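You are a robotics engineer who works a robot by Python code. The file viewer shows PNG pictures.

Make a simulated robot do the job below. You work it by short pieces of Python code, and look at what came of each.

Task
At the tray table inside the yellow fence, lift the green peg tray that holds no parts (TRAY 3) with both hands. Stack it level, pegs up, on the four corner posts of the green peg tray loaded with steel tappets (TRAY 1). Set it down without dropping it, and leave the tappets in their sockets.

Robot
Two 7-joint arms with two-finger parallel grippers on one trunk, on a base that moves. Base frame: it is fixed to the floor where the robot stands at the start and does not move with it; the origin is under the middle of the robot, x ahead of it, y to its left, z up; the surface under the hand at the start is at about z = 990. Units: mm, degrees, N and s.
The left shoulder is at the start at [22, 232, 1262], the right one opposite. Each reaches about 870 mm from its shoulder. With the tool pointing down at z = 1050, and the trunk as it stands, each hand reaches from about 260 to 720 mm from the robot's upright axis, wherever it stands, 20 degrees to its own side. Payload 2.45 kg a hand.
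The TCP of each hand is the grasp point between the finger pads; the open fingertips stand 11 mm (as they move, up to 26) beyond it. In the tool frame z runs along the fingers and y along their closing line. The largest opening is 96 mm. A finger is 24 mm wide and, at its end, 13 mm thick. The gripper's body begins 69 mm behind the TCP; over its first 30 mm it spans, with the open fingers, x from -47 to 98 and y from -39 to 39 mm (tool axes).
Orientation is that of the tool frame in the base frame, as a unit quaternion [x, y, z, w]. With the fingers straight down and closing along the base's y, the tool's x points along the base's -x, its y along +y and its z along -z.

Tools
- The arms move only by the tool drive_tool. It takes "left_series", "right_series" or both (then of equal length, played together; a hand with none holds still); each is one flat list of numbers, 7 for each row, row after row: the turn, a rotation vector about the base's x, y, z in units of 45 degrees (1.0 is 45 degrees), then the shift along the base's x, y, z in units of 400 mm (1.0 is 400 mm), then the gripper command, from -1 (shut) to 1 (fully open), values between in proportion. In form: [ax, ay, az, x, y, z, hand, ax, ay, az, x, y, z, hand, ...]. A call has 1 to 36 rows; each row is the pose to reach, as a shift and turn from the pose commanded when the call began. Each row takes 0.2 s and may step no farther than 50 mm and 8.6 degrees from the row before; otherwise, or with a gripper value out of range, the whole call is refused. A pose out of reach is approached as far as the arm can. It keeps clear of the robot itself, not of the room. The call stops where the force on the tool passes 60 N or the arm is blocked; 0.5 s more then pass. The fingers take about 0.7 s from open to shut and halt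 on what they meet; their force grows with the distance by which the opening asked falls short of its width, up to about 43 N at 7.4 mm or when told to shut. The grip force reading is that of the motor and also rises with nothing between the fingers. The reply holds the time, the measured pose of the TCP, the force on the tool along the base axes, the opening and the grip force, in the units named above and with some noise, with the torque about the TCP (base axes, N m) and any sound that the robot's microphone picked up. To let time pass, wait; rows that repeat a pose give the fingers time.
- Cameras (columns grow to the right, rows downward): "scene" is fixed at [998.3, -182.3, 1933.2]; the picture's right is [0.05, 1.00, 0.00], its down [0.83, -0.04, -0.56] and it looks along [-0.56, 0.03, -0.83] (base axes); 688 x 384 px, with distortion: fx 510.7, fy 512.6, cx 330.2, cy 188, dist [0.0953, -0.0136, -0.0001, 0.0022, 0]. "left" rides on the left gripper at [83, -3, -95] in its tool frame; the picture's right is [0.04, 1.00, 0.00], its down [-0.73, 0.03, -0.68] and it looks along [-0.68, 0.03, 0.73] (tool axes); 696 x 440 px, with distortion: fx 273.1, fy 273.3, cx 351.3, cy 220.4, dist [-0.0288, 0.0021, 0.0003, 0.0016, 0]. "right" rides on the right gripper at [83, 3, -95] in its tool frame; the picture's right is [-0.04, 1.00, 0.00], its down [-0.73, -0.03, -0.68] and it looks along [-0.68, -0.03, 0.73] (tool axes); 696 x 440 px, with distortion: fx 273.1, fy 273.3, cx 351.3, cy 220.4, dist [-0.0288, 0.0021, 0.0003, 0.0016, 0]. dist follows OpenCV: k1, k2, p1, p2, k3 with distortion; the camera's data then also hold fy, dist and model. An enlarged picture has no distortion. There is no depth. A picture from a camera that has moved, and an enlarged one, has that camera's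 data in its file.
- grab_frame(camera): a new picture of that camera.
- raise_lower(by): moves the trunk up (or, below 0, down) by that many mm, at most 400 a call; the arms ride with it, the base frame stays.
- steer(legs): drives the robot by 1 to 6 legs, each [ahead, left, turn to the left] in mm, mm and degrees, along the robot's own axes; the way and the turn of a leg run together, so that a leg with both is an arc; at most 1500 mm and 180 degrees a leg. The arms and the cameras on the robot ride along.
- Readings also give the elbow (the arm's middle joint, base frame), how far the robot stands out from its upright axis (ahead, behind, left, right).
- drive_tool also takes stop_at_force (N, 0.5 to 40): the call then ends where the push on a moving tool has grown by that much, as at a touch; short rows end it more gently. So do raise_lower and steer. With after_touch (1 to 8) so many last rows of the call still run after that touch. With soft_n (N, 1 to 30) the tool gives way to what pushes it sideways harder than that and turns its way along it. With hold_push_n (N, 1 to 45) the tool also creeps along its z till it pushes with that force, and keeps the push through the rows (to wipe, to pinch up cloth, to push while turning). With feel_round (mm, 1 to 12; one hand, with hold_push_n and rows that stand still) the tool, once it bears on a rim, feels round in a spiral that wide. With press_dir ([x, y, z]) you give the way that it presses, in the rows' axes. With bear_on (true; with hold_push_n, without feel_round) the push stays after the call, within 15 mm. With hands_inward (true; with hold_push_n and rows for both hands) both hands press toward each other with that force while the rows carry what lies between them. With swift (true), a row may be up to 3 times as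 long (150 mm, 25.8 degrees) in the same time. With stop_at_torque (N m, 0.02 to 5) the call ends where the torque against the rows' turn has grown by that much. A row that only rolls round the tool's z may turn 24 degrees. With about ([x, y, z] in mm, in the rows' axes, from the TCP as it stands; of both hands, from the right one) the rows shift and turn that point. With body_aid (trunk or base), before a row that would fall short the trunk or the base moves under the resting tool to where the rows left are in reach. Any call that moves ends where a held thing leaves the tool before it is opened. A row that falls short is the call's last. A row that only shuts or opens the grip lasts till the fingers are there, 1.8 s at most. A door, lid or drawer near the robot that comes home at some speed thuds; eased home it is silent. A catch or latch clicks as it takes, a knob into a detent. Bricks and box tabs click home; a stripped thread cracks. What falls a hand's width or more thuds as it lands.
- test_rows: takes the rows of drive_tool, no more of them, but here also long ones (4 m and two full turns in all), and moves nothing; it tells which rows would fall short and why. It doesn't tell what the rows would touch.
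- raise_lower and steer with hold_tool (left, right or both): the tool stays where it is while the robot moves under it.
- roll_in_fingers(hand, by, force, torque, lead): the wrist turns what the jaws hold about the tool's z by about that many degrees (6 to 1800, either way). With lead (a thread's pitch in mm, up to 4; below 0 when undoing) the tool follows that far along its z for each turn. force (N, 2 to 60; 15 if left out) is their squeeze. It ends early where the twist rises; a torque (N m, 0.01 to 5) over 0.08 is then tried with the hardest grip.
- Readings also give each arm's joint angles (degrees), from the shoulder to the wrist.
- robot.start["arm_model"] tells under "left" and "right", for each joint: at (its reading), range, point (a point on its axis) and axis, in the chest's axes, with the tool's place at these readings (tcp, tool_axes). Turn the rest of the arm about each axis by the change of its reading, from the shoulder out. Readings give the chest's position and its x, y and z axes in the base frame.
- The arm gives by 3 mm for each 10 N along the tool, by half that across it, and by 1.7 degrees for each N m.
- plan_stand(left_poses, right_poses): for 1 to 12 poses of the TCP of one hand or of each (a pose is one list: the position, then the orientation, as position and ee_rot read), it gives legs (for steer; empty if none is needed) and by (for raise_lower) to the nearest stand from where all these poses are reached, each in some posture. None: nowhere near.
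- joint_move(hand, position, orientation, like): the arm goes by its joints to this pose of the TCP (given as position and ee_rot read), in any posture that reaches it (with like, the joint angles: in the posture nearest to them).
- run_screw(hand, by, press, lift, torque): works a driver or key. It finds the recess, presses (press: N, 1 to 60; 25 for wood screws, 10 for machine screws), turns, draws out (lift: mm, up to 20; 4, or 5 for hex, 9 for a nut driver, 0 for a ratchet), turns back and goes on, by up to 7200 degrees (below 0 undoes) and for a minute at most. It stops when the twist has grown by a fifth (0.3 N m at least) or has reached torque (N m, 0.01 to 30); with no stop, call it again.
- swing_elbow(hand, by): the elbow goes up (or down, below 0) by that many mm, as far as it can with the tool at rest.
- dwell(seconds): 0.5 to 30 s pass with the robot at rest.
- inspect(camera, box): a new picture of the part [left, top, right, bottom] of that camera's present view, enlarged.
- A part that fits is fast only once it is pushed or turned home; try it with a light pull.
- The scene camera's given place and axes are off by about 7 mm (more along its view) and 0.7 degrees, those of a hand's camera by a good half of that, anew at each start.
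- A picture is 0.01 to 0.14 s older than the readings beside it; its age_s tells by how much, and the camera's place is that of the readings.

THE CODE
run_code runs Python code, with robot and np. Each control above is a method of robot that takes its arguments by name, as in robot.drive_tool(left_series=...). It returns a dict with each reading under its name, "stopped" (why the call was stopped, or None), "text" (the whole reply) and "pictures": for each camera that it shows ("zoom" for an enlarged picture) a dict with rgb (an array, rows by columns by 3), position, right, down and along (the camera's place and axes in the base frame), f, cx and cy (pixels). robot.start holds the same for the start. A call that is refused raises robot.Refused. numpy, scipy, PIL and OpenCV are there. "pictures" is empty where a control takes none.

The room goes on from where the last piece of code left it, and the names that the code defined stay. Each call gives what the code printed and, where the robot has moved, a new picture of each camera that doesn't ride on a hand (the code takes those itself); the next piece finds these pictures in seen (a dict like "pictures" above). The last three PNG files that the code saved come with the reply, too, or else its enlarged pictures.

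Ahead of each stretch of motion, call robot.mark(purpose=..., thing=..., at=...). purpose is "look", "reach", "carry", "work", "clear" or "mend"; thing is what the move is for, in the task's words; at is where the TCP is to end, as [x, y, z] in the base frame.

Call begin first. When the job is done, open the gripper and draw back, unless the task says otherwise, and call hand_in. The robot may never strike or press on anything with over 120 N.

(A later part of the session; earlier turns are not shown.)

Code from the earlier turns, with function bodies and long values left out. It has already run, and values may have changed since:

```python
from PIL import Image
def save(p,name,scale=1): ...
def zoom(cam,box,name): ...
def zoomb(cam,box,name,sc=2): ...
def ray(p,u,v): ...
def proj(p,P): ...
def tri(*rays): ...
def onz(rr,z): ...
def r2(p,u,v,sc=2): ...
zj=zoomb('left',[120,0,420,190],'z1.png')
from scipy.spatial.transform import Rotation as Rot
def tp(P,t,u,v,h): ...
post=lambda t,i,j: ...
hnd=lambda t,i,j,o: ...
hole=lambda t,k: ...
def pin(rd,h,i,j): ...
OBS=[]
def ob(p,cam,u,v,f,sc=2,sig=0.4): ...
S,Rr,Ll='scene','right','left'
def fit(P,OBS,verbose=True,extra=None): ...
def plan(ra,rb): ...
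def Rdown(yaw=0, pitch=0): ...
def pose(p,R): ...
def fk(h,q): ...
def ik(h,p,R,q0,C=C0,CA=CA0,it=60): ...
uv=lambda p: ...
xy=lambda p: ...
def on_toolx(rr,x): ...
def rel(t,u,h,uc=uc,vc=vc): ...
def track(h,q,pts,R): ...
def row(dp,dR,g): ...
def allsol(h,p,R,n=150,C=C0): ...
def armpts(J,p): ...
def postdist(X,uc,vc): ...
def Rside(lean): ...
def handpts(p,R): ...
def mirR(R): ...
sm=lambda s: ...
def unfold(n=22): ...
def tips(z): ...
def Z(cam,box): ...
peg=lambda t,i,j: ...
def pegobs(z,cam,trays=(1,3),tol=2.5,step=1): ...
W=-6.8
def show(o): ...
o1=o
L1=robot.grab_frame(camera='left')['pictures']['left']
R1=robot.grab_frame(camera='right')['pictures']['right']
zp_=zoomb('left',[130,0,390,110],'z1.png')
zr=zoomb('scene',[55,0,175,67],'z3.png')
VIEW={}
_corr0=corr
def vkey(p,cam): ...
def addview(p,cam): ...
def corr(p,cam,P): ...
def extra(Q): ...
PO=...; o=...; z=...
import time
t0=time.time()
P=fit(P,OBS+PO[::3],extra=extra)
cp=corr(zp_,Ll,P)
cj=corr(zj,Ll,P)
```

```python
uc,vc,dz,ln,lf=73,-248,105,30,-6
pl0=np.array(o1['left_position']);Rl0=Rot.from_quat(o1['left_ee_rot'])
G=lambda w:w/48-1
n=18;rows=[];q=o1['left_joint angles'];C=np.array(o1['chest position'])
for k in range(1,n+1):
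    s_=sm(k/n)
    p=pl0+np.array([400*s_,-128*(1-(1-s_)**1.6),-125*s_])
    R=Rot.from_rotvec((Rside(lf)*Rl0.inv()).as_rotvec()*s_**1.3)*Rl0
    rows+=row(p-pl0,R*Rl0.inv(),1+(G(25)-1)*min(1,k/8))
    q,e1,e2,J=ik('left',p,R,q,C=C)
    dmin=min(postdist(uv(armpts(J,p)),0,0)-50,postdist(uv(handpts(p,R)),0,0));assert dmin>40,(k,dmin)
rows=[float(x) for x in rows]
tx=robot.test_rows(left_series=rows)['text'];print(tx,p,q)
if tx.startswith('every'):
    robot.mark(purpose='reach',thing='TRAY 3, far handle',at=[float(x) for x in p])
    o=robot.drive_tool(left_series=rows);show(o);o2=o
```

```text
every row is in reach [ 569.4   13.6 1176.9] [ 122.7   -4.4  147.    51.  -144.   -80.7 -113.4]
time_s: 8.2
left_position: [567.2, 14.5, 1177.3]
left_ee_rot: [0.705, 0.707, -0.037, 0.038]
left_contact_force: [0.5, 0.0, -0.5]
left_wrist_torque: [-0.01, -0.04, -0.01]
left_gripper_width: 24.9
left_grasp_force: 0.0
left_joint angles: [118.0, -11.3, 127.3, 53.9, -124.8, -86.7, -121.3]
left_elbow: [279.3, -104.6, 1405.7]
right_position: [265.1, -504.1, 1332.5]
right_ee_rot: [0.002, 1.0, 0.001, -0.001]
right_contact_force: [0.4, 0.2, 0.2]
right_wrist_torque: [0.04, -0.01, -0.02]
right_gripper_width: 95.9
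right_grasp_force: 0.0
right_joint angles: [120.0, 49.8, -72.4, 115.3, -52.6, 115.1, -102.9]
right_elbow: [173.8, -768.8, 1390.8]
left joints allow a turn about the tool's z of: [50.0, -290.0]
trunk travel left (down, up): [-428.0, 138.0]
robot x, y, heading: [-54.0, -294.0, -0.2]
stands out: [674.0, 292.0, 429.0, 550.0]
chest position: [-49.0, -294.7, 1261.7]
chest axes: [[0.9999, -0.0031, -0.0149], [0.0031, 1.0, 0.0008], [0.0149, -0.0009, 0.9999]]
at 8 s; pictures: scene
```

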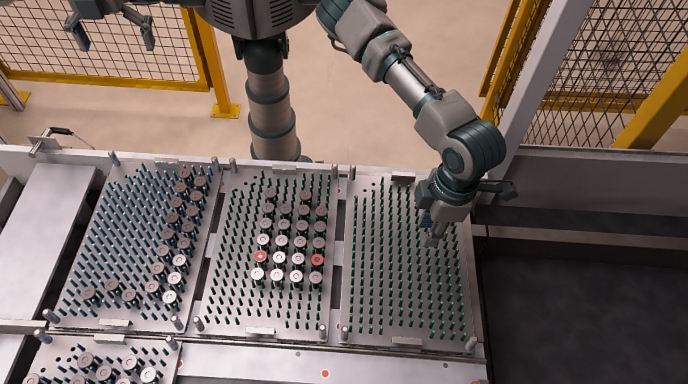

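```python
C=np.array(o2['chest position'])+[0,0,dz];CA=np.array(o2['chest axes']).T
qa,e1,e2,J=ik('left',np.array(o2['left_position']),Rot.from_quat(o2['left_ee_rot']),o2['left_joint angles'],C=C,CA=CA);print(qa,e1)
ptar=np.array([583.,14,1135])
for like in ([105,28,-128,45,128,-72,-72],[105,28,-128,45,-52,72,108]):
    qb,e1,e2,J=ik('left',ptar,Rside(lf),like,C=C,CA=CA);print(qb,e1)
    for s_ in np.linspace(0,1,11):
        p,R,pts,_=fk('left',qa+(qb-qa)*s_);p=C+CA@p;R=Rot.from_matrix(CA@R);J=C+pts@CA.T
        print(round(s_,1),p,np.round(R.as_matrix()[:,2]*100),J[3],round(postdist(uv(armpts(J,p)),0,0)),round(postdist(uv(handpts(p,R)),0,0)))
L2=robot.grab_frame(camera='left')['pictures']['left'];save(L2,'l1.png',2)
zs=zoomb('scene',[380,110,600,260],'z1.png')
```

```text
[ 109.9  -12.   130.2   58.1 -121.3  -75.7 -124.4] 0.00540756946091601
[ 103.2   28.8 -128.7   50.5  126.4  -72.   -78.3] 0.0004701184108650914
0.0 [ 567.2   14.5 1177.3] [  0. -11. -99.] [ 296.2 -111.4 1461.3] 265 213
0.1 [ 608.5  135.3 1291.5] [ 36.   2. -93.] [ 296.8  -80.8 1470. ] 191 160
0.2 [ 622.2  214.1 1444.1] [ 66.  20. -72.] [ 294.3  -55.9 1479.2] 138 127
0.3 [ 617.1  221.8 1603. ] [ 85.  31. -42.] [ 290.7  -37.  1486.9] 110 106
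0.4 [ 612.9  153.9 1722.6] [ 95.  26. -16.] [ 287.8  -23.1 1490.9] 129 109
0.5 [ 625.6   39.4 1763.5] [99.  9. -6.] [ 286.7  -12.  1489.7] 199 157
0.6 [ 654.3  -72.8 1711. ] [ 98.  -9. -19.] [ 287.4   -0.9 1482.8] 212 249
0.7 [ 681.2 -138.3 1582.4] [ 87. -18. -46.] [ 288.8   12.7 1470.4] 198 330
0.8 [ 683.6 -137.7 1417.4] [ 64. -17. -75.] [ 288.9   30.9 1453.8] 180 356
0.9 [ 649.5  -79.2 1258.6] [ 32. -11. -94.] [ 285.8   54.2 1435.1] 157 321
1.0 [ 583.   14. 1135.] [  0. -10. -99.] [ 277.6   82.2 1416.8] 123 228
[ 103.2   28.8 -128.7   50.5  -53.6   72.   101.7] 0.00046703838077187694
0.0 [ 567.2   14.5 1177.3] [  0. -11. -99.] [ 296.2 -111.4 1461.3] 265 213
0.1 [ 596.5  212.  1304.5] [ 30.  39. -87.] [ 296.8  -80.8 1470. ] 191 129
0.2 [ 569.3  338.5 1504. ] [ 41.  81. -43.] [ 294.3  -55.9 1479.2] 138 72
0.3 [ 515.6  346.9 1724.4] [36. 92. 17.] [ 290.7  -37.1 1486.8] 110 27
0.4 [ 478.2  234.5 1898.8] [30. 65. 70.] [ 287.9  -23.1 1490.8] 112 13
0.5 [ 488.5   47.5 1969.8] [33. 13. 94.] [ 286.8  -12.  1489.7] 199 95
0.6 [ 548.4 -138.7 1911.7] [ 46. -41.  78.] [ 287.4   -1.  1482.8] 212 238
0.7 [ 627.7 -251.8 1741.3] [ 61. -73.  31.] [ 288.8   12.7 1470.4] 198 379
0.8 [ 680.6 -252.9 1511.3] [ 62. -72. -30.] [ 289.    30.8 1453.7] 180 416
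0.9 [ 669.2 -149.5 1289.8] [ 41. -45. -79.] [ 285.9   54.1 1435. ] 157 354
1.0 [ 583.   14. 1135.] [  0. -10. -99.] [ 277.7   82.1 1416.7] 123 228
at 8 s; pictures: l1.png, z1.png
```

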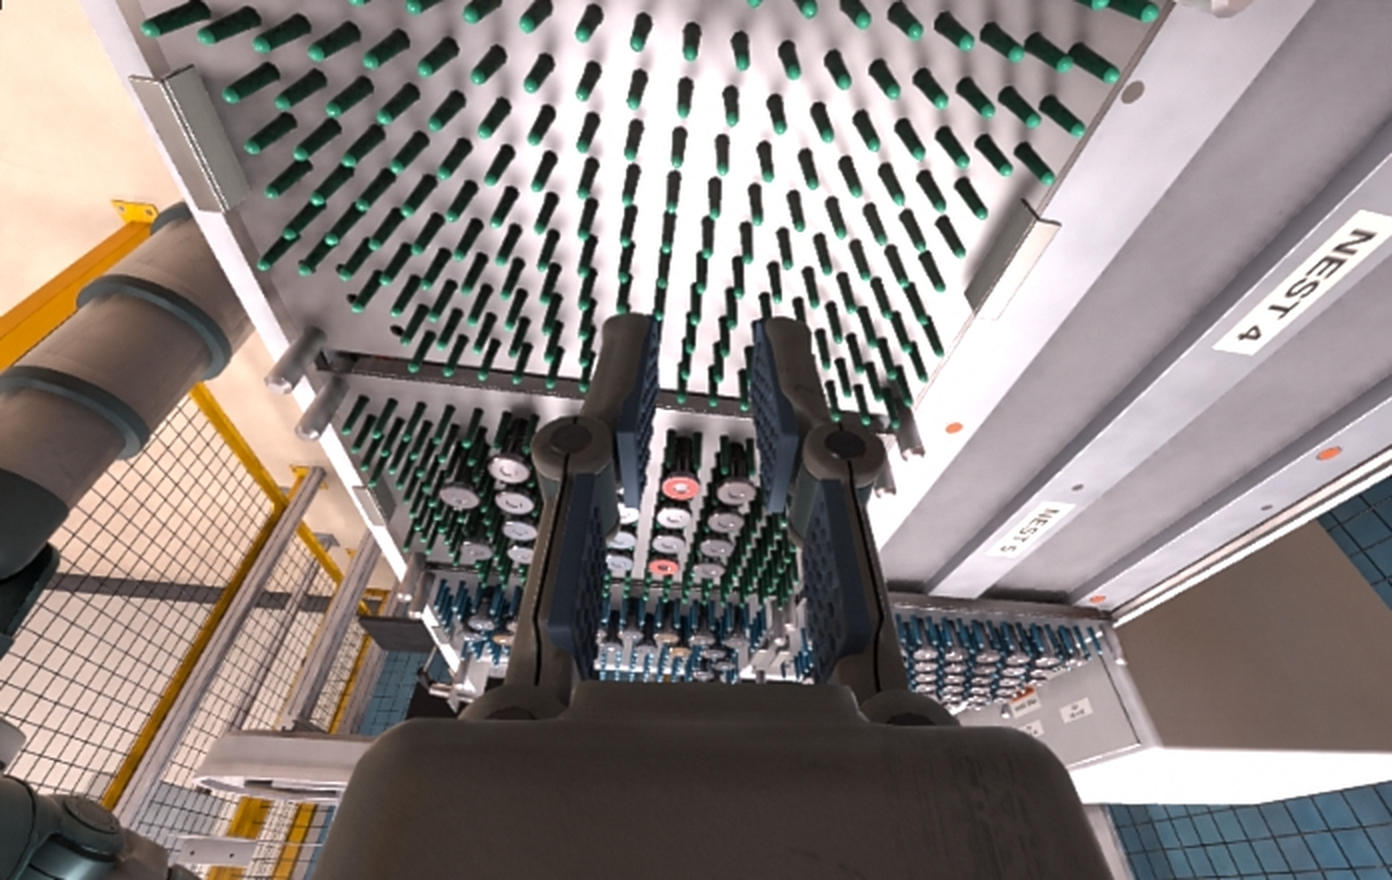

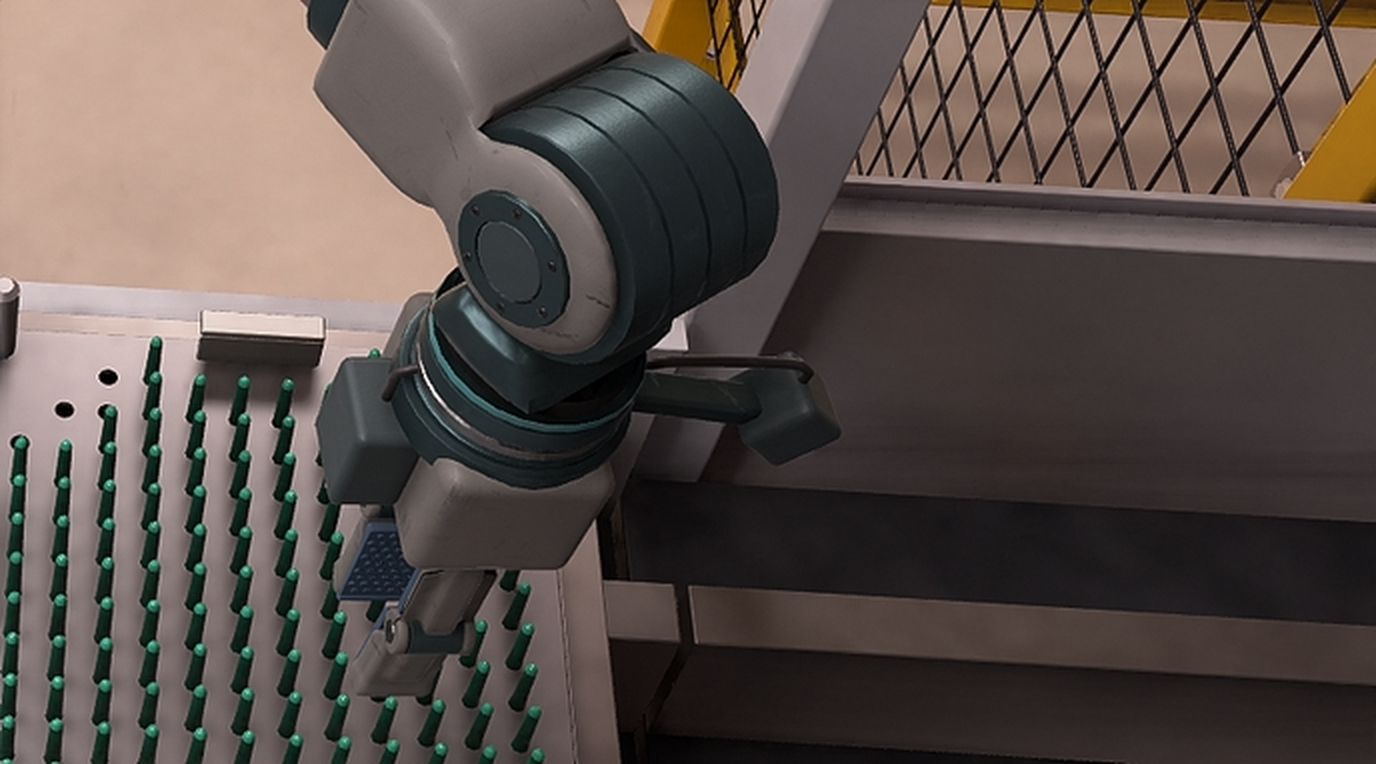

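```python
# keep this passing view for the calibration
for box in ([60,0,300,152],[340,0,580,152]):
    z=Z('left',box);addview(z,Ll);o=pegobs(z,Ll,trays=(3,),step=1,tol=4);PO+=o;print(len(o))
zt=Z('left',[230,130,470,282]);zu=Z('left',[450,85,570,161])
robot.mark(purpose='reach',thing='TRAY 3, far handle',at=[583,14,1165])
o=robot.raise_lower(by=105,hold_tool='both');show(o);o3=o
C=np.array(o['chest position']);CA=np.array(o['chest axes']).T
ptar=np.array([583.,14,1165])
qb,e1,e2,J=ik('left',ptar,Rside(lf),[105,28,-122,48,122,-76,-78],C=C,CA=CA);print(qb,e1)
if o['stopped'] is None:
    try:
        o=robot.joint_move(hand='left',position=ptar.tolist(),orientation=Rside(lf).as_quat().tolist(),like=qb.tolist());show(o)
    except robot.Refused as e: print('refused',e)
```

```text
33
25
time_s: 10.4
left_position: [567.4, 16.4, 1176.4]
left_ee_rot: [0.705, 0.707, -0.038, 0.037]
left_contact_force: [-1.4, -0.3, 0.4]
left_wrist_torque: [-0.01, 0.01, 0.0]
left_gripper_width: 24.9
left_grasp_force: 0.1
left_joint angles: [109.8, -12.0, 130.1, 58.3, -121.4, -76.1, -124.6]
left_elbow: [291.2, -112.6, 1463.0]
right_position: [266.7, -504.0, 1330.8]
right_ee_rot: [0.002, 1.0, 0.001, -0.001]
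right_contact_force: [0.0, -0.3, 0.6]
right_wrist_torque: [-0.02, 0.01, 0.02]
right_gripper_width: 95.9
right_grasp_force: 0.1
right_joint angles: [109.6, 55.6, -77.3, 128.1, -62.8, 104.9, -102.6]
right_elbow: [167.8, -789.2, 1442.7]
trunk travel left (down, up): [-533.0, 33.0]
robot x, y, heading: [-54.0, -294.0, -0.2]
stands out: [676.0, 292.0, 430.0, 570.0]
chest position: [-49.2, -294.5, 1365.5]
chest axes: [[1.0, -0.0031, -0.0048], [0.0031, 1.0, 0.0009], [0.0048, -0.0009, 1.0]]
[ 103.7   30.1 -123.2   50.8  122.1  -76.6  -76.7] 0.01322739684693307
time_s: 18.2
left_position: [583.4, 14.1, 1164.7]
left_ee_rot: [0.707, 0.706, -0.035, 0.038]
left_contact_force: [0.2, -0.9, 0.7]
left_wrist_torque: [0.01, -0.02, -0.03]
left_gripper_width: 24.9
left_grasp_force: 0.0
left_joint angles: [101.9, 32.1, -116.5, 52.6, 116.1, -78.5, -74.6]
left_elbow: [268.4, 97.3, 1412.7]
right_position: [267.2, -504.2, 1332.5]
right_ee_rot: [0.001, 1.0, 0.0, -0.001]
right_contact_force: [-0.2, -0.4, 0.0]
right_wrist_torque: [-0.01, 0.0, 0.02]
right_gripper_width: 95.9
right_grasp_force: 0.1
right_joint angles: [109.2, 55.6, -76.8, 128.2, -62.8, 105.1, -102.4]
right_elbow: [166.9, -791.6, 1441.7]
trunk travel left (down, up): [-533.0, 33.0]
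robot x, y, heading: [-54.0, -294.0, -0.2]
stands out: [683.0, 292.0, 466.0, 568.0]
chest position: [-48.8, -293.9, 1364.0]
chest axes: [[1.0, -0.003, -0.0047], [0.003, 1.0, 0.0], [0.0047, -0.0001, 1.0]]
at 18 s; pictures: scene, 098_zoom.png, 099_zoom.png, 100_zoom.png
```

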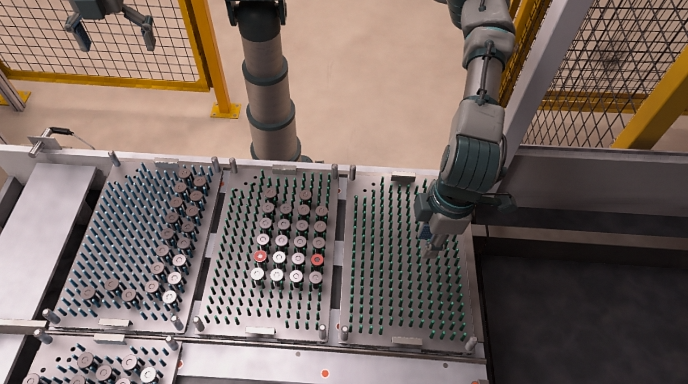

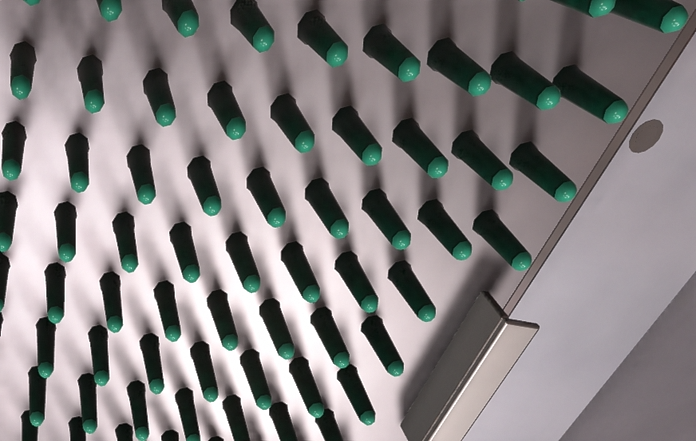

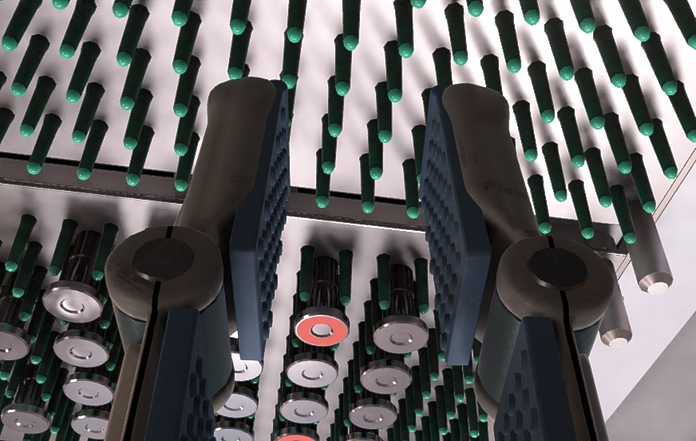

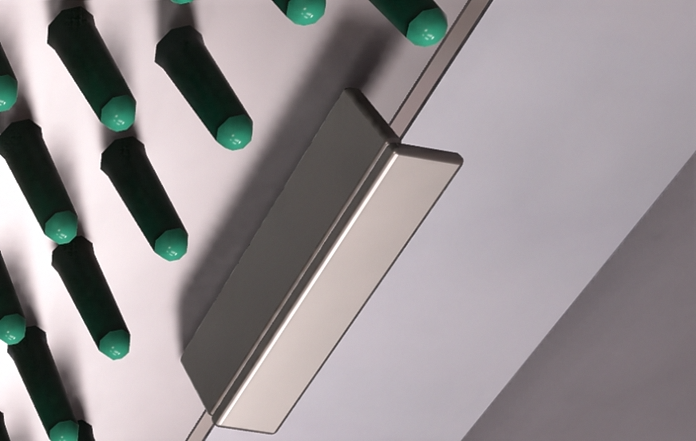

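```python
robot.mark(purpose='reach',thing='TRAY 3, far handle',at=[713,-27,1165])
o=robot.steer(legs=[[94,42,-6.8]]);show(o);o4=o
L3=robot.grab_frame(camera='left')['pictures']['left'];save(L3,'l1.png',2)
R3=robot.grab_frame(camera='right')['pictures']['right'];save(R3,'r1.png',1.5)
```

```text
time_s: 19.9
left_position: [710.4, -28.9, 1165.1]
left_ee_rot: [0.747, 0.662, -0.04, 0.035]
left_contact_force: [0.2, 0.2, 0.5]
left_wrist_torque: [0.03, -0.01, -0.01]
left_gripper_width: 24.9
left_grasp_force: 0.0
left_joint angles: [101.8, 32.1, -116.4, 52.3, 116.3, -78.8, -74.8]
left_elbow: [406.6, 92.6, 1415.1]
right_position: [333.3, -504.8, 1331.7]
right_ee_rot: [0.062, 0.998, 0.001, -0.002]
right_contact_force: [-0.3, 0.0, 0.2]
right_wrist_torque: [-0.04, -0.03, -0.02]
right_gripper_width: 95.9
right_grasp_force: 0.0
right_joint angles: [109.2, 55.5, -76.8, 128.2, -62.8, 105.1, -102.4]
right_elbow: [200.3, -777.7, 1444.3]
trunk travel left (down, up): [-532.0, 34.0]
robot x, y, heading: [39.8, -254.4, -7.0]
stands out: [684.0, 302.0, 465.0, 569.0]
chest position: [44.9, -258.3, 1363.8]
chest axes: [[0.9923, -0.1238, -0.0052], [0.1238, 0.9923, 0.0004], [0.0051, -0.0011, 1.0]]
at 20 s; pictures: scene, l1.png, r1.png
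```

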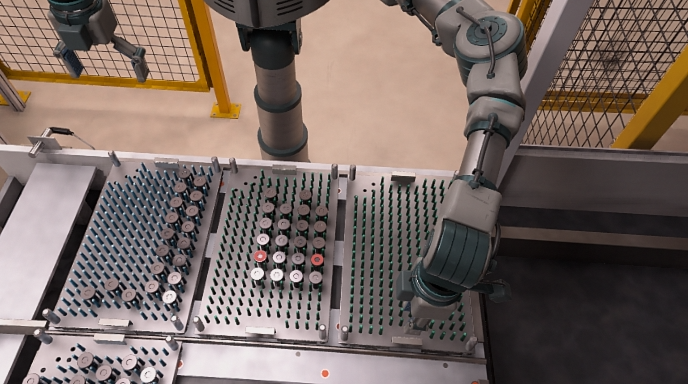

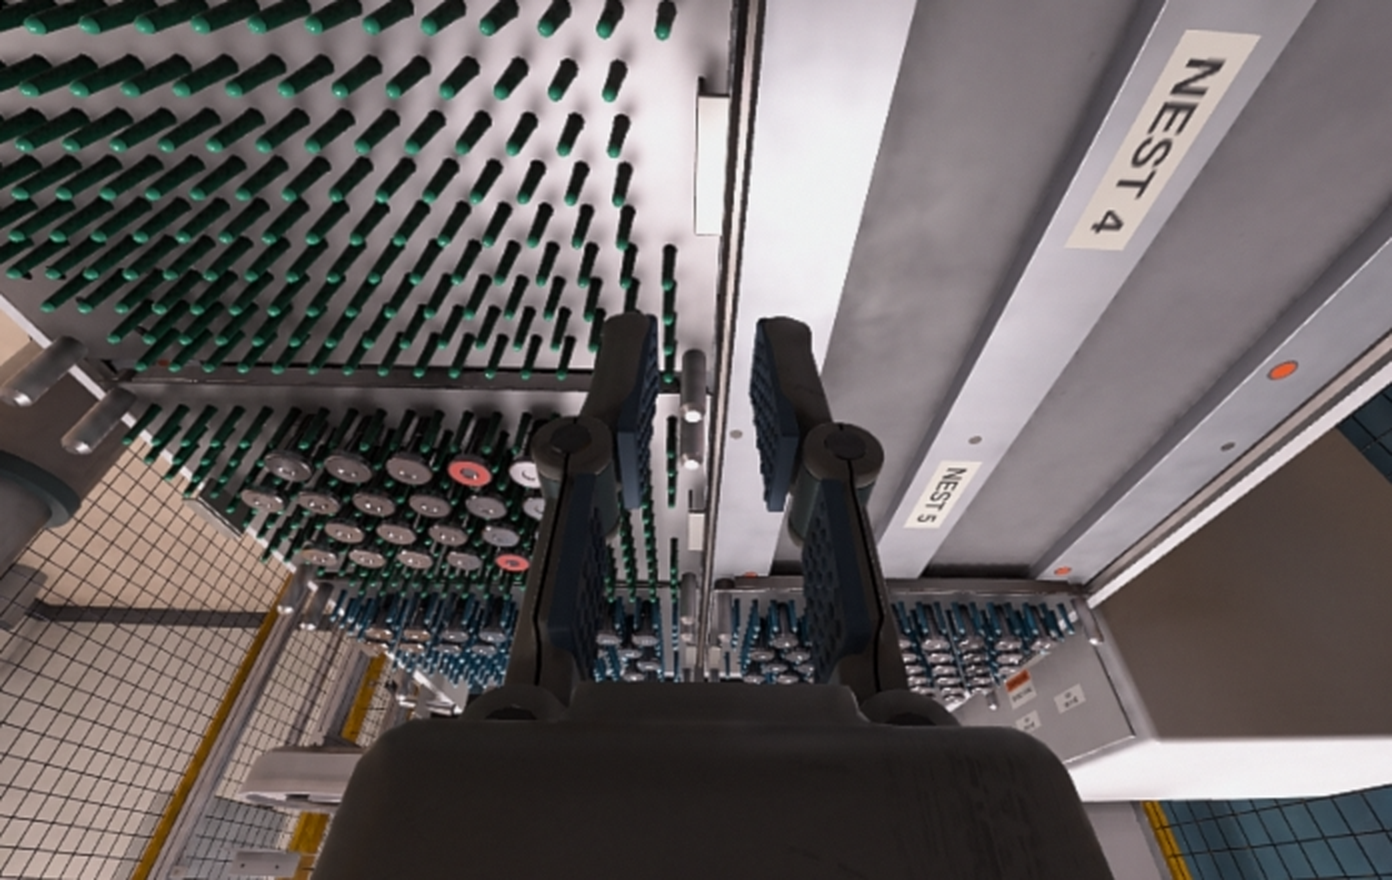

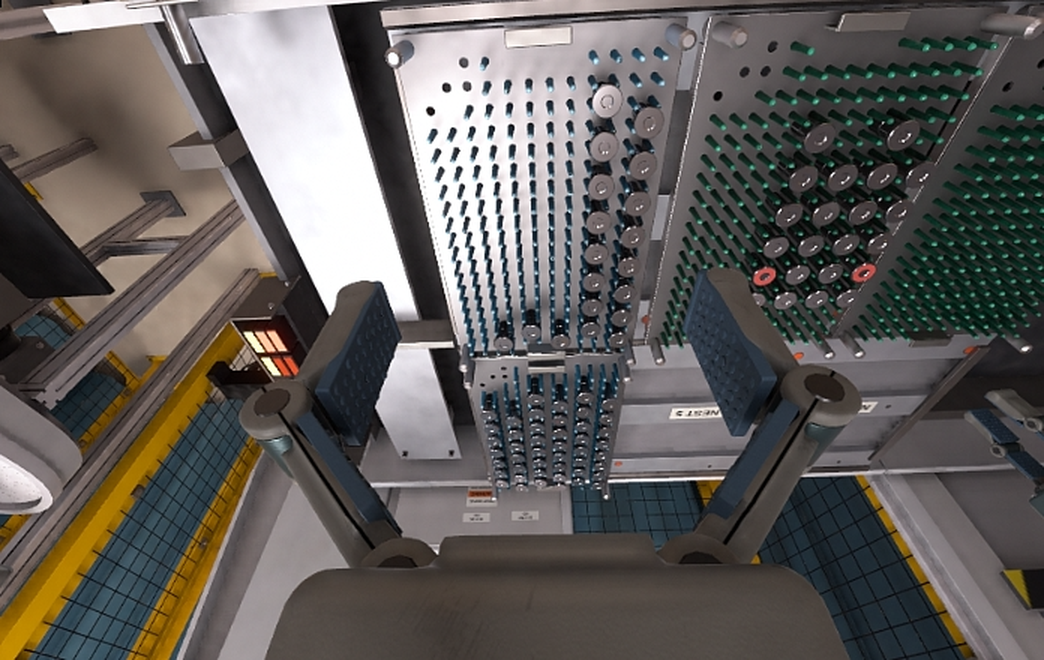

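```python
for box in ([0,0,220,139],[180,0,420,152]):
    z=Z('left',box);addview(z,Ll);o=pegobs(z,Ll,trays=(3,),step=1,tol=4);PO+=o;print(len(o))
P=fit(P,OBS+PO[::3],extra=extra)
W=(P['w1']+P['w3'])/2;RW=Rot.from_euler('z',W,degrees=True)
RL=RW*Rside(lf);RR=RW*Rside(ln)
hc=(P['ho']+P['hi'])/2
gl=lambda t,h=0:tp(P,t,hc,1.5,32+h)
gr=lambda t,h=0:tp(P,t,-hc,-8.7,33.5+h)
def cur(o): return np.array(o['left_position']),Rot.from_quat(o['left_ee_rot']),np.array(o['right_position']),Rot.from_quat(o['right_ee_rot'])
pl0,Rl0,pr0,Rr0=cur(o4)
a_=[];b_=[]
ql,qr=o4['left_joint angles'],o4['right_joint angles'];C=np.array(o4['chest position']);CA=np.array(o4['chest axes']).T
for s_ in np.linspace(0,1,20): qr,*_=ik('right',pr0+(gr(3,45)-pr0)*s_,Rot.from_rotvec((RR*Rr0.inv()).as_rotvec()*s_)*Rr0,qr,C=C,CA=CA)
for t,h in [(3,45),(3,0),(3,82),(1,82),(1,48),(1,130)]:
    a_+=row(gl(t,h)-pl0,RL*Rl0.inv(),G(25));b_+=row(gr(t,h)-pr0,RR*Rr0.inv(),G(25))
    ql,e1,_,Jl=ik('left',gl(t,h),RL,ql,C=C,CA=CA);qr,e3,_,Jr=ik('right',gr(t,h),RR,qr,C=C,CA=CA)
    A=armpts(Jl,gl(t,h));B=armpts(Jr,gr(t,h));H=handpts(gr(t,h),RR)
    print(t,h,ql,round(e1),'post',round(postdist(uv(A),0,0)),qr,round(e3),round(np.linalg.norm(A[:,None]-B,axis=2).min()),round(np.linalg.norm(A[:,None]-H,axis=2).min()))
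F=lambda r:[float(x) for x in r]
print(robot.test_rows(left_series=F(a_),right_series=F(b_))['text'])
print(gl(3),gr(3))
```

```text
7
10
a=174.53±0.19, b=109.58±0.15, hp=43.71±0.30, ho=184.86±0.21, hi=173.62±0.21, hw=25.58±0.10, hh=20.24±0.27, zp=1020.54±1.79, x1=504.79±0.29, y1=-262.12±0.24, w1=-6.82±0.05, x3=535.50±0.29, y3=-5.66±0.30, w3=-6.81±0.05, px=12.88±0.39, py=61.31±0.19, pz=-37.47±1.75, h0u=-162.27±0.25, h0v=-63.19±0.21, h1u=-144.14±0.28, h1v=-81.32±0.26, h2u=-126.23±0.25, h2v=-99.29±0.23, h3u=-144.40±0.28, h3v=-63.25±0.25, du=18.00±0.02, dv=18.01±0.02, u0=-0.03±0.10, v0=-0.62±0.09, hk=28.31±0.23, scene0=0.52±0.07, scene1=0.17±0.05, scene2=-0.24±0.03, scene3=2.10±1.02, scene4=-2.15±1.52, scene5=4.00±1.59, left0=-0.42±0.09, left1=-0.21±0.08, left2=0.11±0.07, left3=0.44±0.34, left4=1.11±1.25, left5=-0.68±1.28, right0=-0.09±0.08, right1=-0.29±0.08, right2=0.07±0.08, right3=-4.24±0.40, right4=-1.43±1.24, right5=-0.62±1.31, n0_0=0.02±0.08, n0_1=-0.08±0.08, n0_2=0.01±0.07, n0_3=0.20±0.36, n0_4=0.10±0.36, n0_5=0.06±0.37, n1_0=0.03±0.08, n1_1=-0.10±0.07, n1_2=-0.04±0.08, n1_3=-0.07±0.33, n1_4=-0.23±0.34, n1_5=0.03±0.33, n2_0=-0.10±0.08, n2_1=-0.05±0.07, n2_2=0.04±0.07, n2_3=-0.41±0.38, n2_4=0.33±0.38, n2_5=0.07±0.34, n3_0=-0.03±0.08, n3_1=0.05±0.08, n3_2=-0.01±0.07, n3_3=-0.32±0.38, n3_4=-0.15±0.37, n3_5=-0.07±0.37, n4_0=0.05±0.08, n4_1=0.06±0.08, n4_2=0.00±0.08, n4_3=0.23±0.35, n4_4=-0.14±0.34, n4_5=-0.19±0.33, n5_0=-0.03±0.09, n5_1=0.06±0.09, n5_2=0.01±0.09, n5_3=0.25±0.36, n5_4=0.08±0.35, n5_5=0.08±0.37
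rms 0.4217090727925271 max 2.8315854128085363 222
3 45 [  94.5   29.8 -116.7   47.   116.1  -73.7  -77.7] 0 post 143 [  85.2  -15.8 -100.6   90.  -105.1   52.2   20.5] 0 175 107
3 0 [  89.7   28.2 -116.7   43.6  116.1  -70.3  -79.6] 0 post 152 [  81.1  -16.5 -105.    87.4 -108.6   48.8   20.4] 0 186 131
3 82 [  98.1   30.5 -116.5   48.4  116.4  -76.8  -76.8] 0 post 139 [  88.6  -15.4  -97.1   91.3 -101.7   54.8   20.3] 0 166 86
1 82 [  96.2    3.8 -114.7   41.2  117.7  -75.7  -56.9] 0 post 259 [  92.6   28.3 -102.6  133.6 -106.1   51.6   19.4] 0 288 183
1 48 [  93.     3.1 -115.4   39.7  116.9  -73.2  -57.7] 0 post 261 [  88.7   27.8 -105.7  132.2 -112.1   50.1   19.9] 0 294 188
1 130 [ 100.3    4.  -113.5   41.3  119.   -79.8  -56.7] 0 post 259 [ 98.5  28.9 -98.2 134.4 -96.7  53.1  18.1] 0 274 169
every row is in reach
[ 713.7  -25.4 1052.5] [ 356.5    7.  1054. ]
at 20 s; pictures: scene, 108_zoom.png, 109_zoom.png
```

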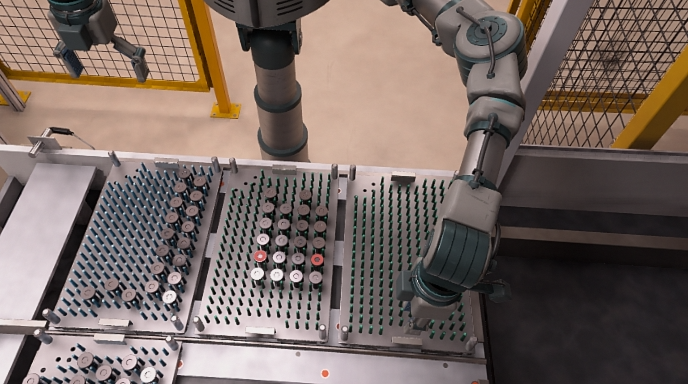

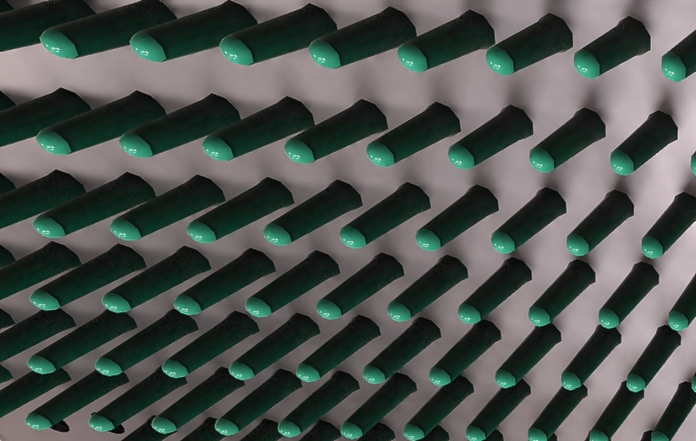

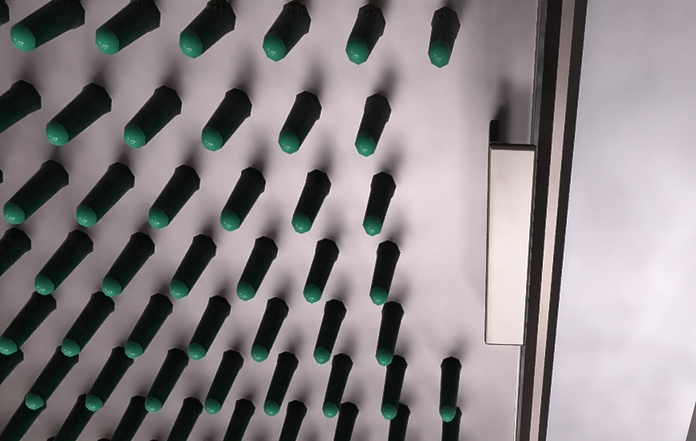

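```python
def slerp(R0,R1,s): return Rot.from_rotvec((R1*R0.inv()).as_rotvec()*s)
n=22;a_=[];b_=[]
for k in range(1,n+1):
    s_=sm(k/n)
    a_+=row((gl(3,38)-pl0)*s_,slerp(Rl0,RL,s_),G(25))
    b_+=row((gr(3,38)-pr0)*s_,slerp(Rr0,RR,s_),1+(G(25)-1)*min(1,k/8))
tx=robot.test_rows(left_series=F(a_),right_series=F(b_))['text'];print(tx)
if tx.startswith('every'):
    robot.mark(purpose='reach',thing='TRAY 3, both handles',at=F(gr(3)))
    o=robot.drive_tool(left_series=F(a_),right_series=F(b_));show(o);o5=o
    zv=zoomb('left',[200,60,500,250],'z1.png');zw=zoomb('right',[200,60,560,288],'z2.png')
```

```text
every row is in reach
time_s: 25.5
left_position: [714.3, -26.1, 1090.3]
left_ee_rot: [0.748, 0.662, -0.039, 0.035]
left_contact_force: [-0.3, 0.0, -0.1]
left_wrist_torque: [0.0, 0.01, 0.01]
left_gripper_width: 24.9
left_grasp_force: 0.1
left_joint angles: [94.0, 30.5, -116.1, 48.8, 114.9, -72.8, -76.8]
left_elbow: [416.9, 84.3, 1374.9]
right_position: [354.7, 8.1, 1093.1]
right_ee_rot: [0.723, 0.642, 0.189, -0.171]
right_contact_force: [-0.1, 0.2, 0.2]
right_wrist_torque: [0.0, 0.02, 0.0]
right_gripper_width: 24.9
right_grasp_force: 0.1
right_joint angles: [83.2, -15.5, -100.1, 90.8, -107.2, 53.7, 21.0]
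right_elbow: [362.9, -410.9, 1323.7]
left joints allow a turn about the tool's z of: [90.0, -250.0]
right joints allow a turn about the tool's z of: [170.0, -190.0]
trunk travel left (down, up): [-532.0, 34.0]
robot x, y, heading: [39.7, -254.7, -7.0]
stands out: [686.0, 302.0, 461.0, 297.0]
chest position: [44.8, -254.2, 1366.9]
chest axes: [[0.9923, -0.1239, -0.0049], [0.1239, 0.9923, -0.003], [0.0053, 0.0024, 1.0]]
at 25 s; pictures: scene, z1.png, z2.png
```

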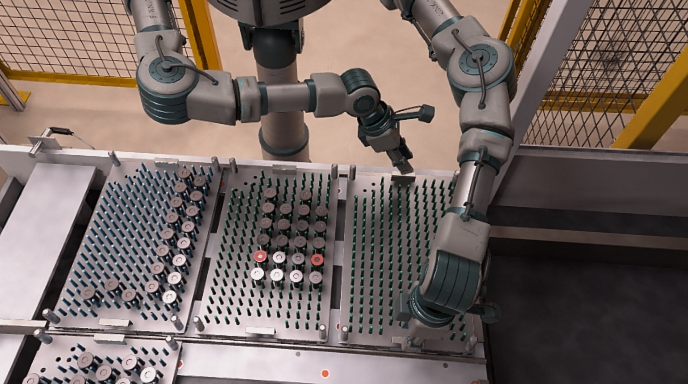

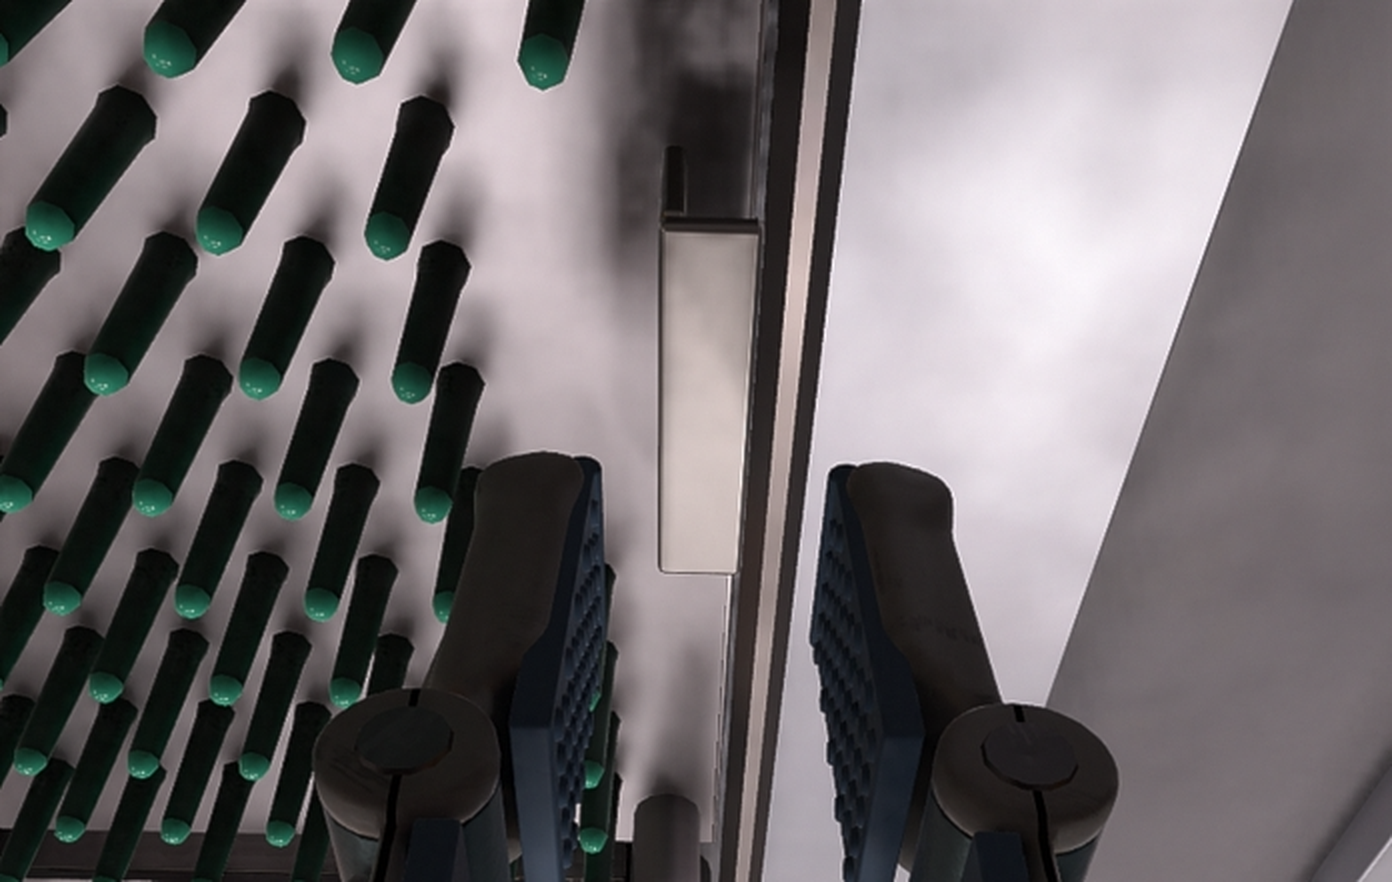

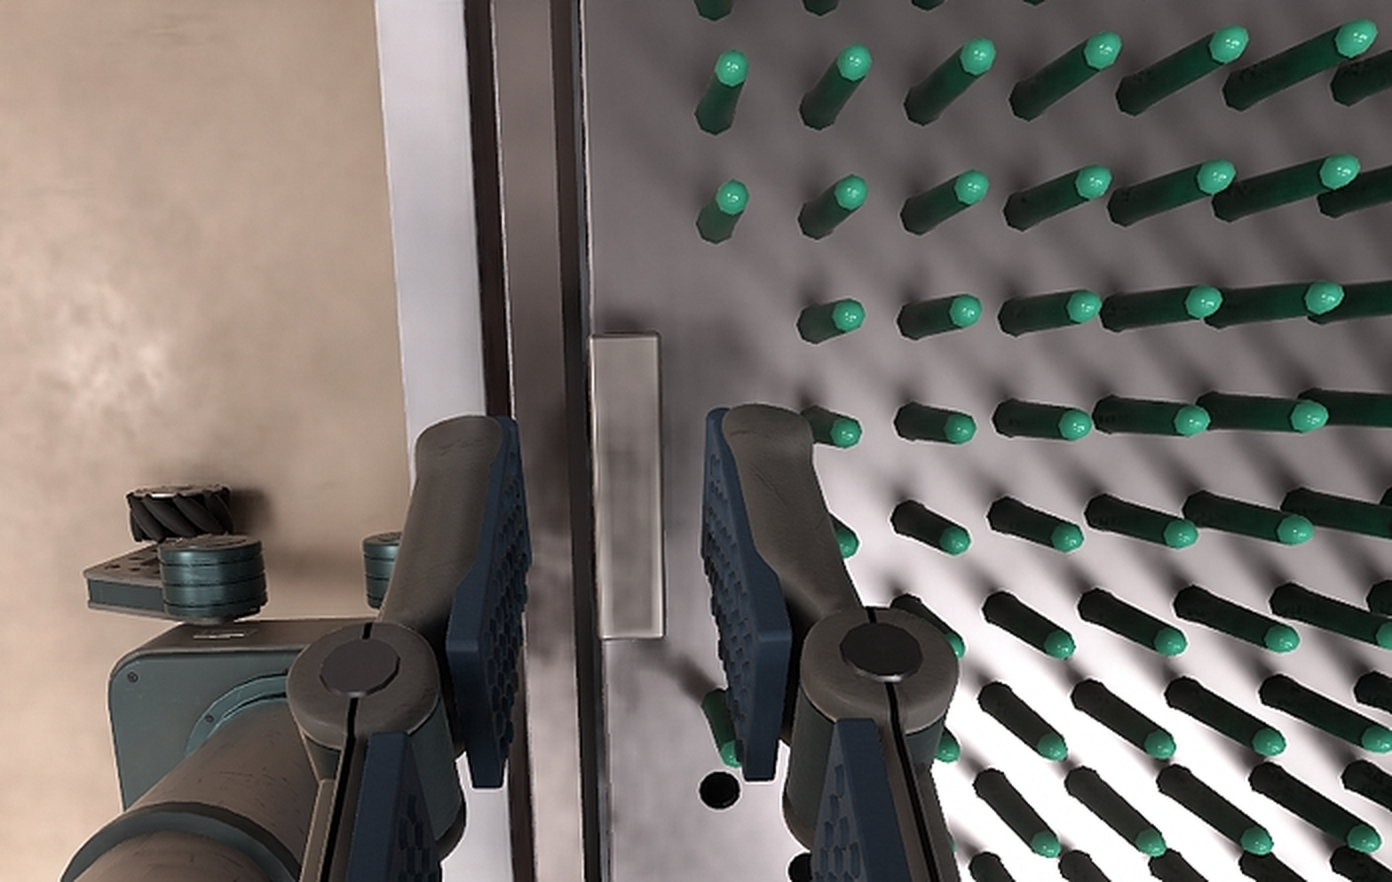

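```python
addview(zv,Ll);addview(zw,Rr)
for (j,o_),c_ in [((1,0),(664,231)),((1,1),(757,235)),((-1,0),(662,570)),((-1,1),(734,572))]: ob(zv,Ll,*c_,hnd(3,1,j,o_),sig=.3)
for (j,o_),c_ in [((1,1),(594,337)),((1,0),(657,336)),((-1,1),(601,637)),((-1,0),(660,635))]: ob(zw,Rr,*c_,hnd(3,-1,j,o_),sig=.3)
ob(zw,Rr,719,790,hole(3,0),sig=.3)
N=pegobs(zv,Ll,trays=(3,),tol=4)+pegobs(zw,Rr,trays=(3,),tol=4);print(len(N))
P.update(qy=25.8,qz=-21.7)
def pin2(rd,h,i,j):
    R=Rot.from_quat(rd[h+'_ee_rot']);p=np.array(rd[h+'_position'])
    return lambda P:p+R.apply([i*P['px'],j*P['qy'],P['qz']])
P=fit(P,OBS+PO[::3]+N,extra=extra)
def intray(X,t=3): return Rot.from_euler('z',-P[f'w{t}'],degrees=True).apply(X-tp(P,t,0,0,0))
for h,z,pts_ in [('left',zv,[(404,739),(1029,755),(592,457),(838,465)]),('right',zw,[(360,665),(882,650),(508,417),(714,409)])]:
    Rt=Rot.from_quat(o5[h+'_ee_rot']);pt=np.array(o5[h+'_position']);c_=_corr0(z,h,P)
    T=[on_toolx(r2(c_,*a),x) for a,x in zip(pts_,(12.9,12.9,11.3,11.3))]
    print(h,T,'tcp in tray',intray(pt),'tip',intray(pt+Rt.apply((T[2]+T[3])/2)),'rot err',(Rt*(RL if h=='left' else RR).inv()).as_rotvec(degrees=True))
zx=zoomb('scene',[340,110,480,188],'z1.png');zy=zoomb('scene',[370,295,480,357],'z2.png')
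for h,z in [('right',zx),('left',zy)]:
    Rt=Rot.from_quat(o5[h+'_ee_rot']);pt=np.array(o5[h+'_position'])
    print(h,[proj(corr(z,S,P),pt+Rt.apply([x,24,25]))*2 for x in(-11,11)])
```

```text
40
a=174.40±0.18, b=109.49±0.14, hp=43.65±0.30, ho=184.51±0.19, hi=173.68±0.18, hw=25.44±0.08, hh=20.14±0.26, zp=1021.02±1.13, x1=504.57±0.26, y1=-262.05±0.22, w1=-6.82±0.05, x3=535.23±0.26, y3=-5.78±0.28, w3=-6.81±0.05, px=12.71±0.37, py=61.38±0.19, pz=-37.53±1.11, h0u=-162.17±0.22, h0v=-63.10±0.19, h1u=-144.02±0.28, h1v=-81.23±0.26, h2u=-126.13±0.24, h2v=-99.20±0.23, h3u=-144.27±0.27, h3v=-63.17±0.25, du=17.99±0.02, dv=18.01±0.02, u0=-0.01±0.09, v0=-0.59±0.08, hk=28.29±0.22, scene0=0.53±0.07, scene1=0.17±0.05, scene2=-0.24±0.03, scene3=2.06±1.00, scene4=-2.22±1.25, scene5=4.46±1.04, left0=-0.43±0.09, left1=-0.23±0.08, left2=0.10±0.07, left3=0.46±0.33, left4=1.30±0.84, left5=-0.82±0.83, right0=-0.05±0.08, right1=-0.27±0.08, right2=0.10±0.07, right3=-3.84±0.36, right4=-1.51±0.67, right5=-0.34±0.95, n0_0=-0.02±0.07, n0_1=-0.10±0.07, n0_2=-0.02±0.07, n0_3=-0.14±0.32, n0_4=0.29±0.36, n0_5=-0.29±0.34, n1_0=0.04±0.08, n1_1=-0.11±0.07, n1_2=-0.03±0.08, n1_3=-0.05±0.32, n1_4=-0.26±0.34, n1_5=0.09±0.33, n2_0=-0.09±0.08, n2_1=-0.04±0.07, n2_2=0.05±0.07, n2_3=-0.50±0.39, n2_4=0.31±0.37, n2_5=0.13±0.34, n3_0=-0.07±0.08, n3_1=0.04±0.07, n3_2=-0.01±0.07, n3_3=-0.42±0.38, n3_4=-0.08±0.37, n3_5=-0.11±0.37, n4_0=0.04±0.08, n4_1=0.05±0.07, n4_2=-0.01±0.07, n4_3=0.13±0.33, n4_4=-0.09±0.32, n4_5=-0.18±0.32, n5_0=-0.04±0.09, n5_1=0.03±0.09, n5_2=-0.01±0.09, n5_3=0.12±0.34, n5_4=0.14±0.35, n5_5=0.08±0.37, n6_0=0.00±0.09, n6_1=0.04±0.09, n6_2=0.02±0.10, n6_3=0.27±0.32, n6_4=-0.06±0.32, n6_5=-0.14±0.37, n7_0=0.09±0.10, n7_1=0.03±0.09, n7_2=0.04±0.08, n7_3=0.48±0.36, n7_4=-0.25±0.38, n7_5=0.42±0.37, qy=25.80±100.00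, qz=-21.70±100.00
rms 0.4555726483624479 max 2.7374912785804946 231
left [array([ 12.9, -26.2, -21.1]), array([ 12.9,  25.3, -21. ]), array([ 11.3, -14.2,  27.1]), array([11.3, 13.3, 27.1])] tcp in tray [180.2   1.   69.3] tip [179.8   9.5  41.2] rot err [-0.  -0.  -0.2]
right [array([ 12.9, -26.4, -24. ]), array([ 12.9,  24.4, -24.1]), array([ 11.3, -14.7,  23.5]), array([11.3, 12.6, 23.5])] tcp in tray [-180.9   -7.6   72.1] tip [-182.    13.8   57.2] rot err [-0.4  0.3  0.1]
right [array([623.5, 640.1]), array([721.3, 615.1])]
left [array([406.2, 681.1]), array([565.7, 697.8])]
at 25 s; pictures: z1.png, z2.png
```

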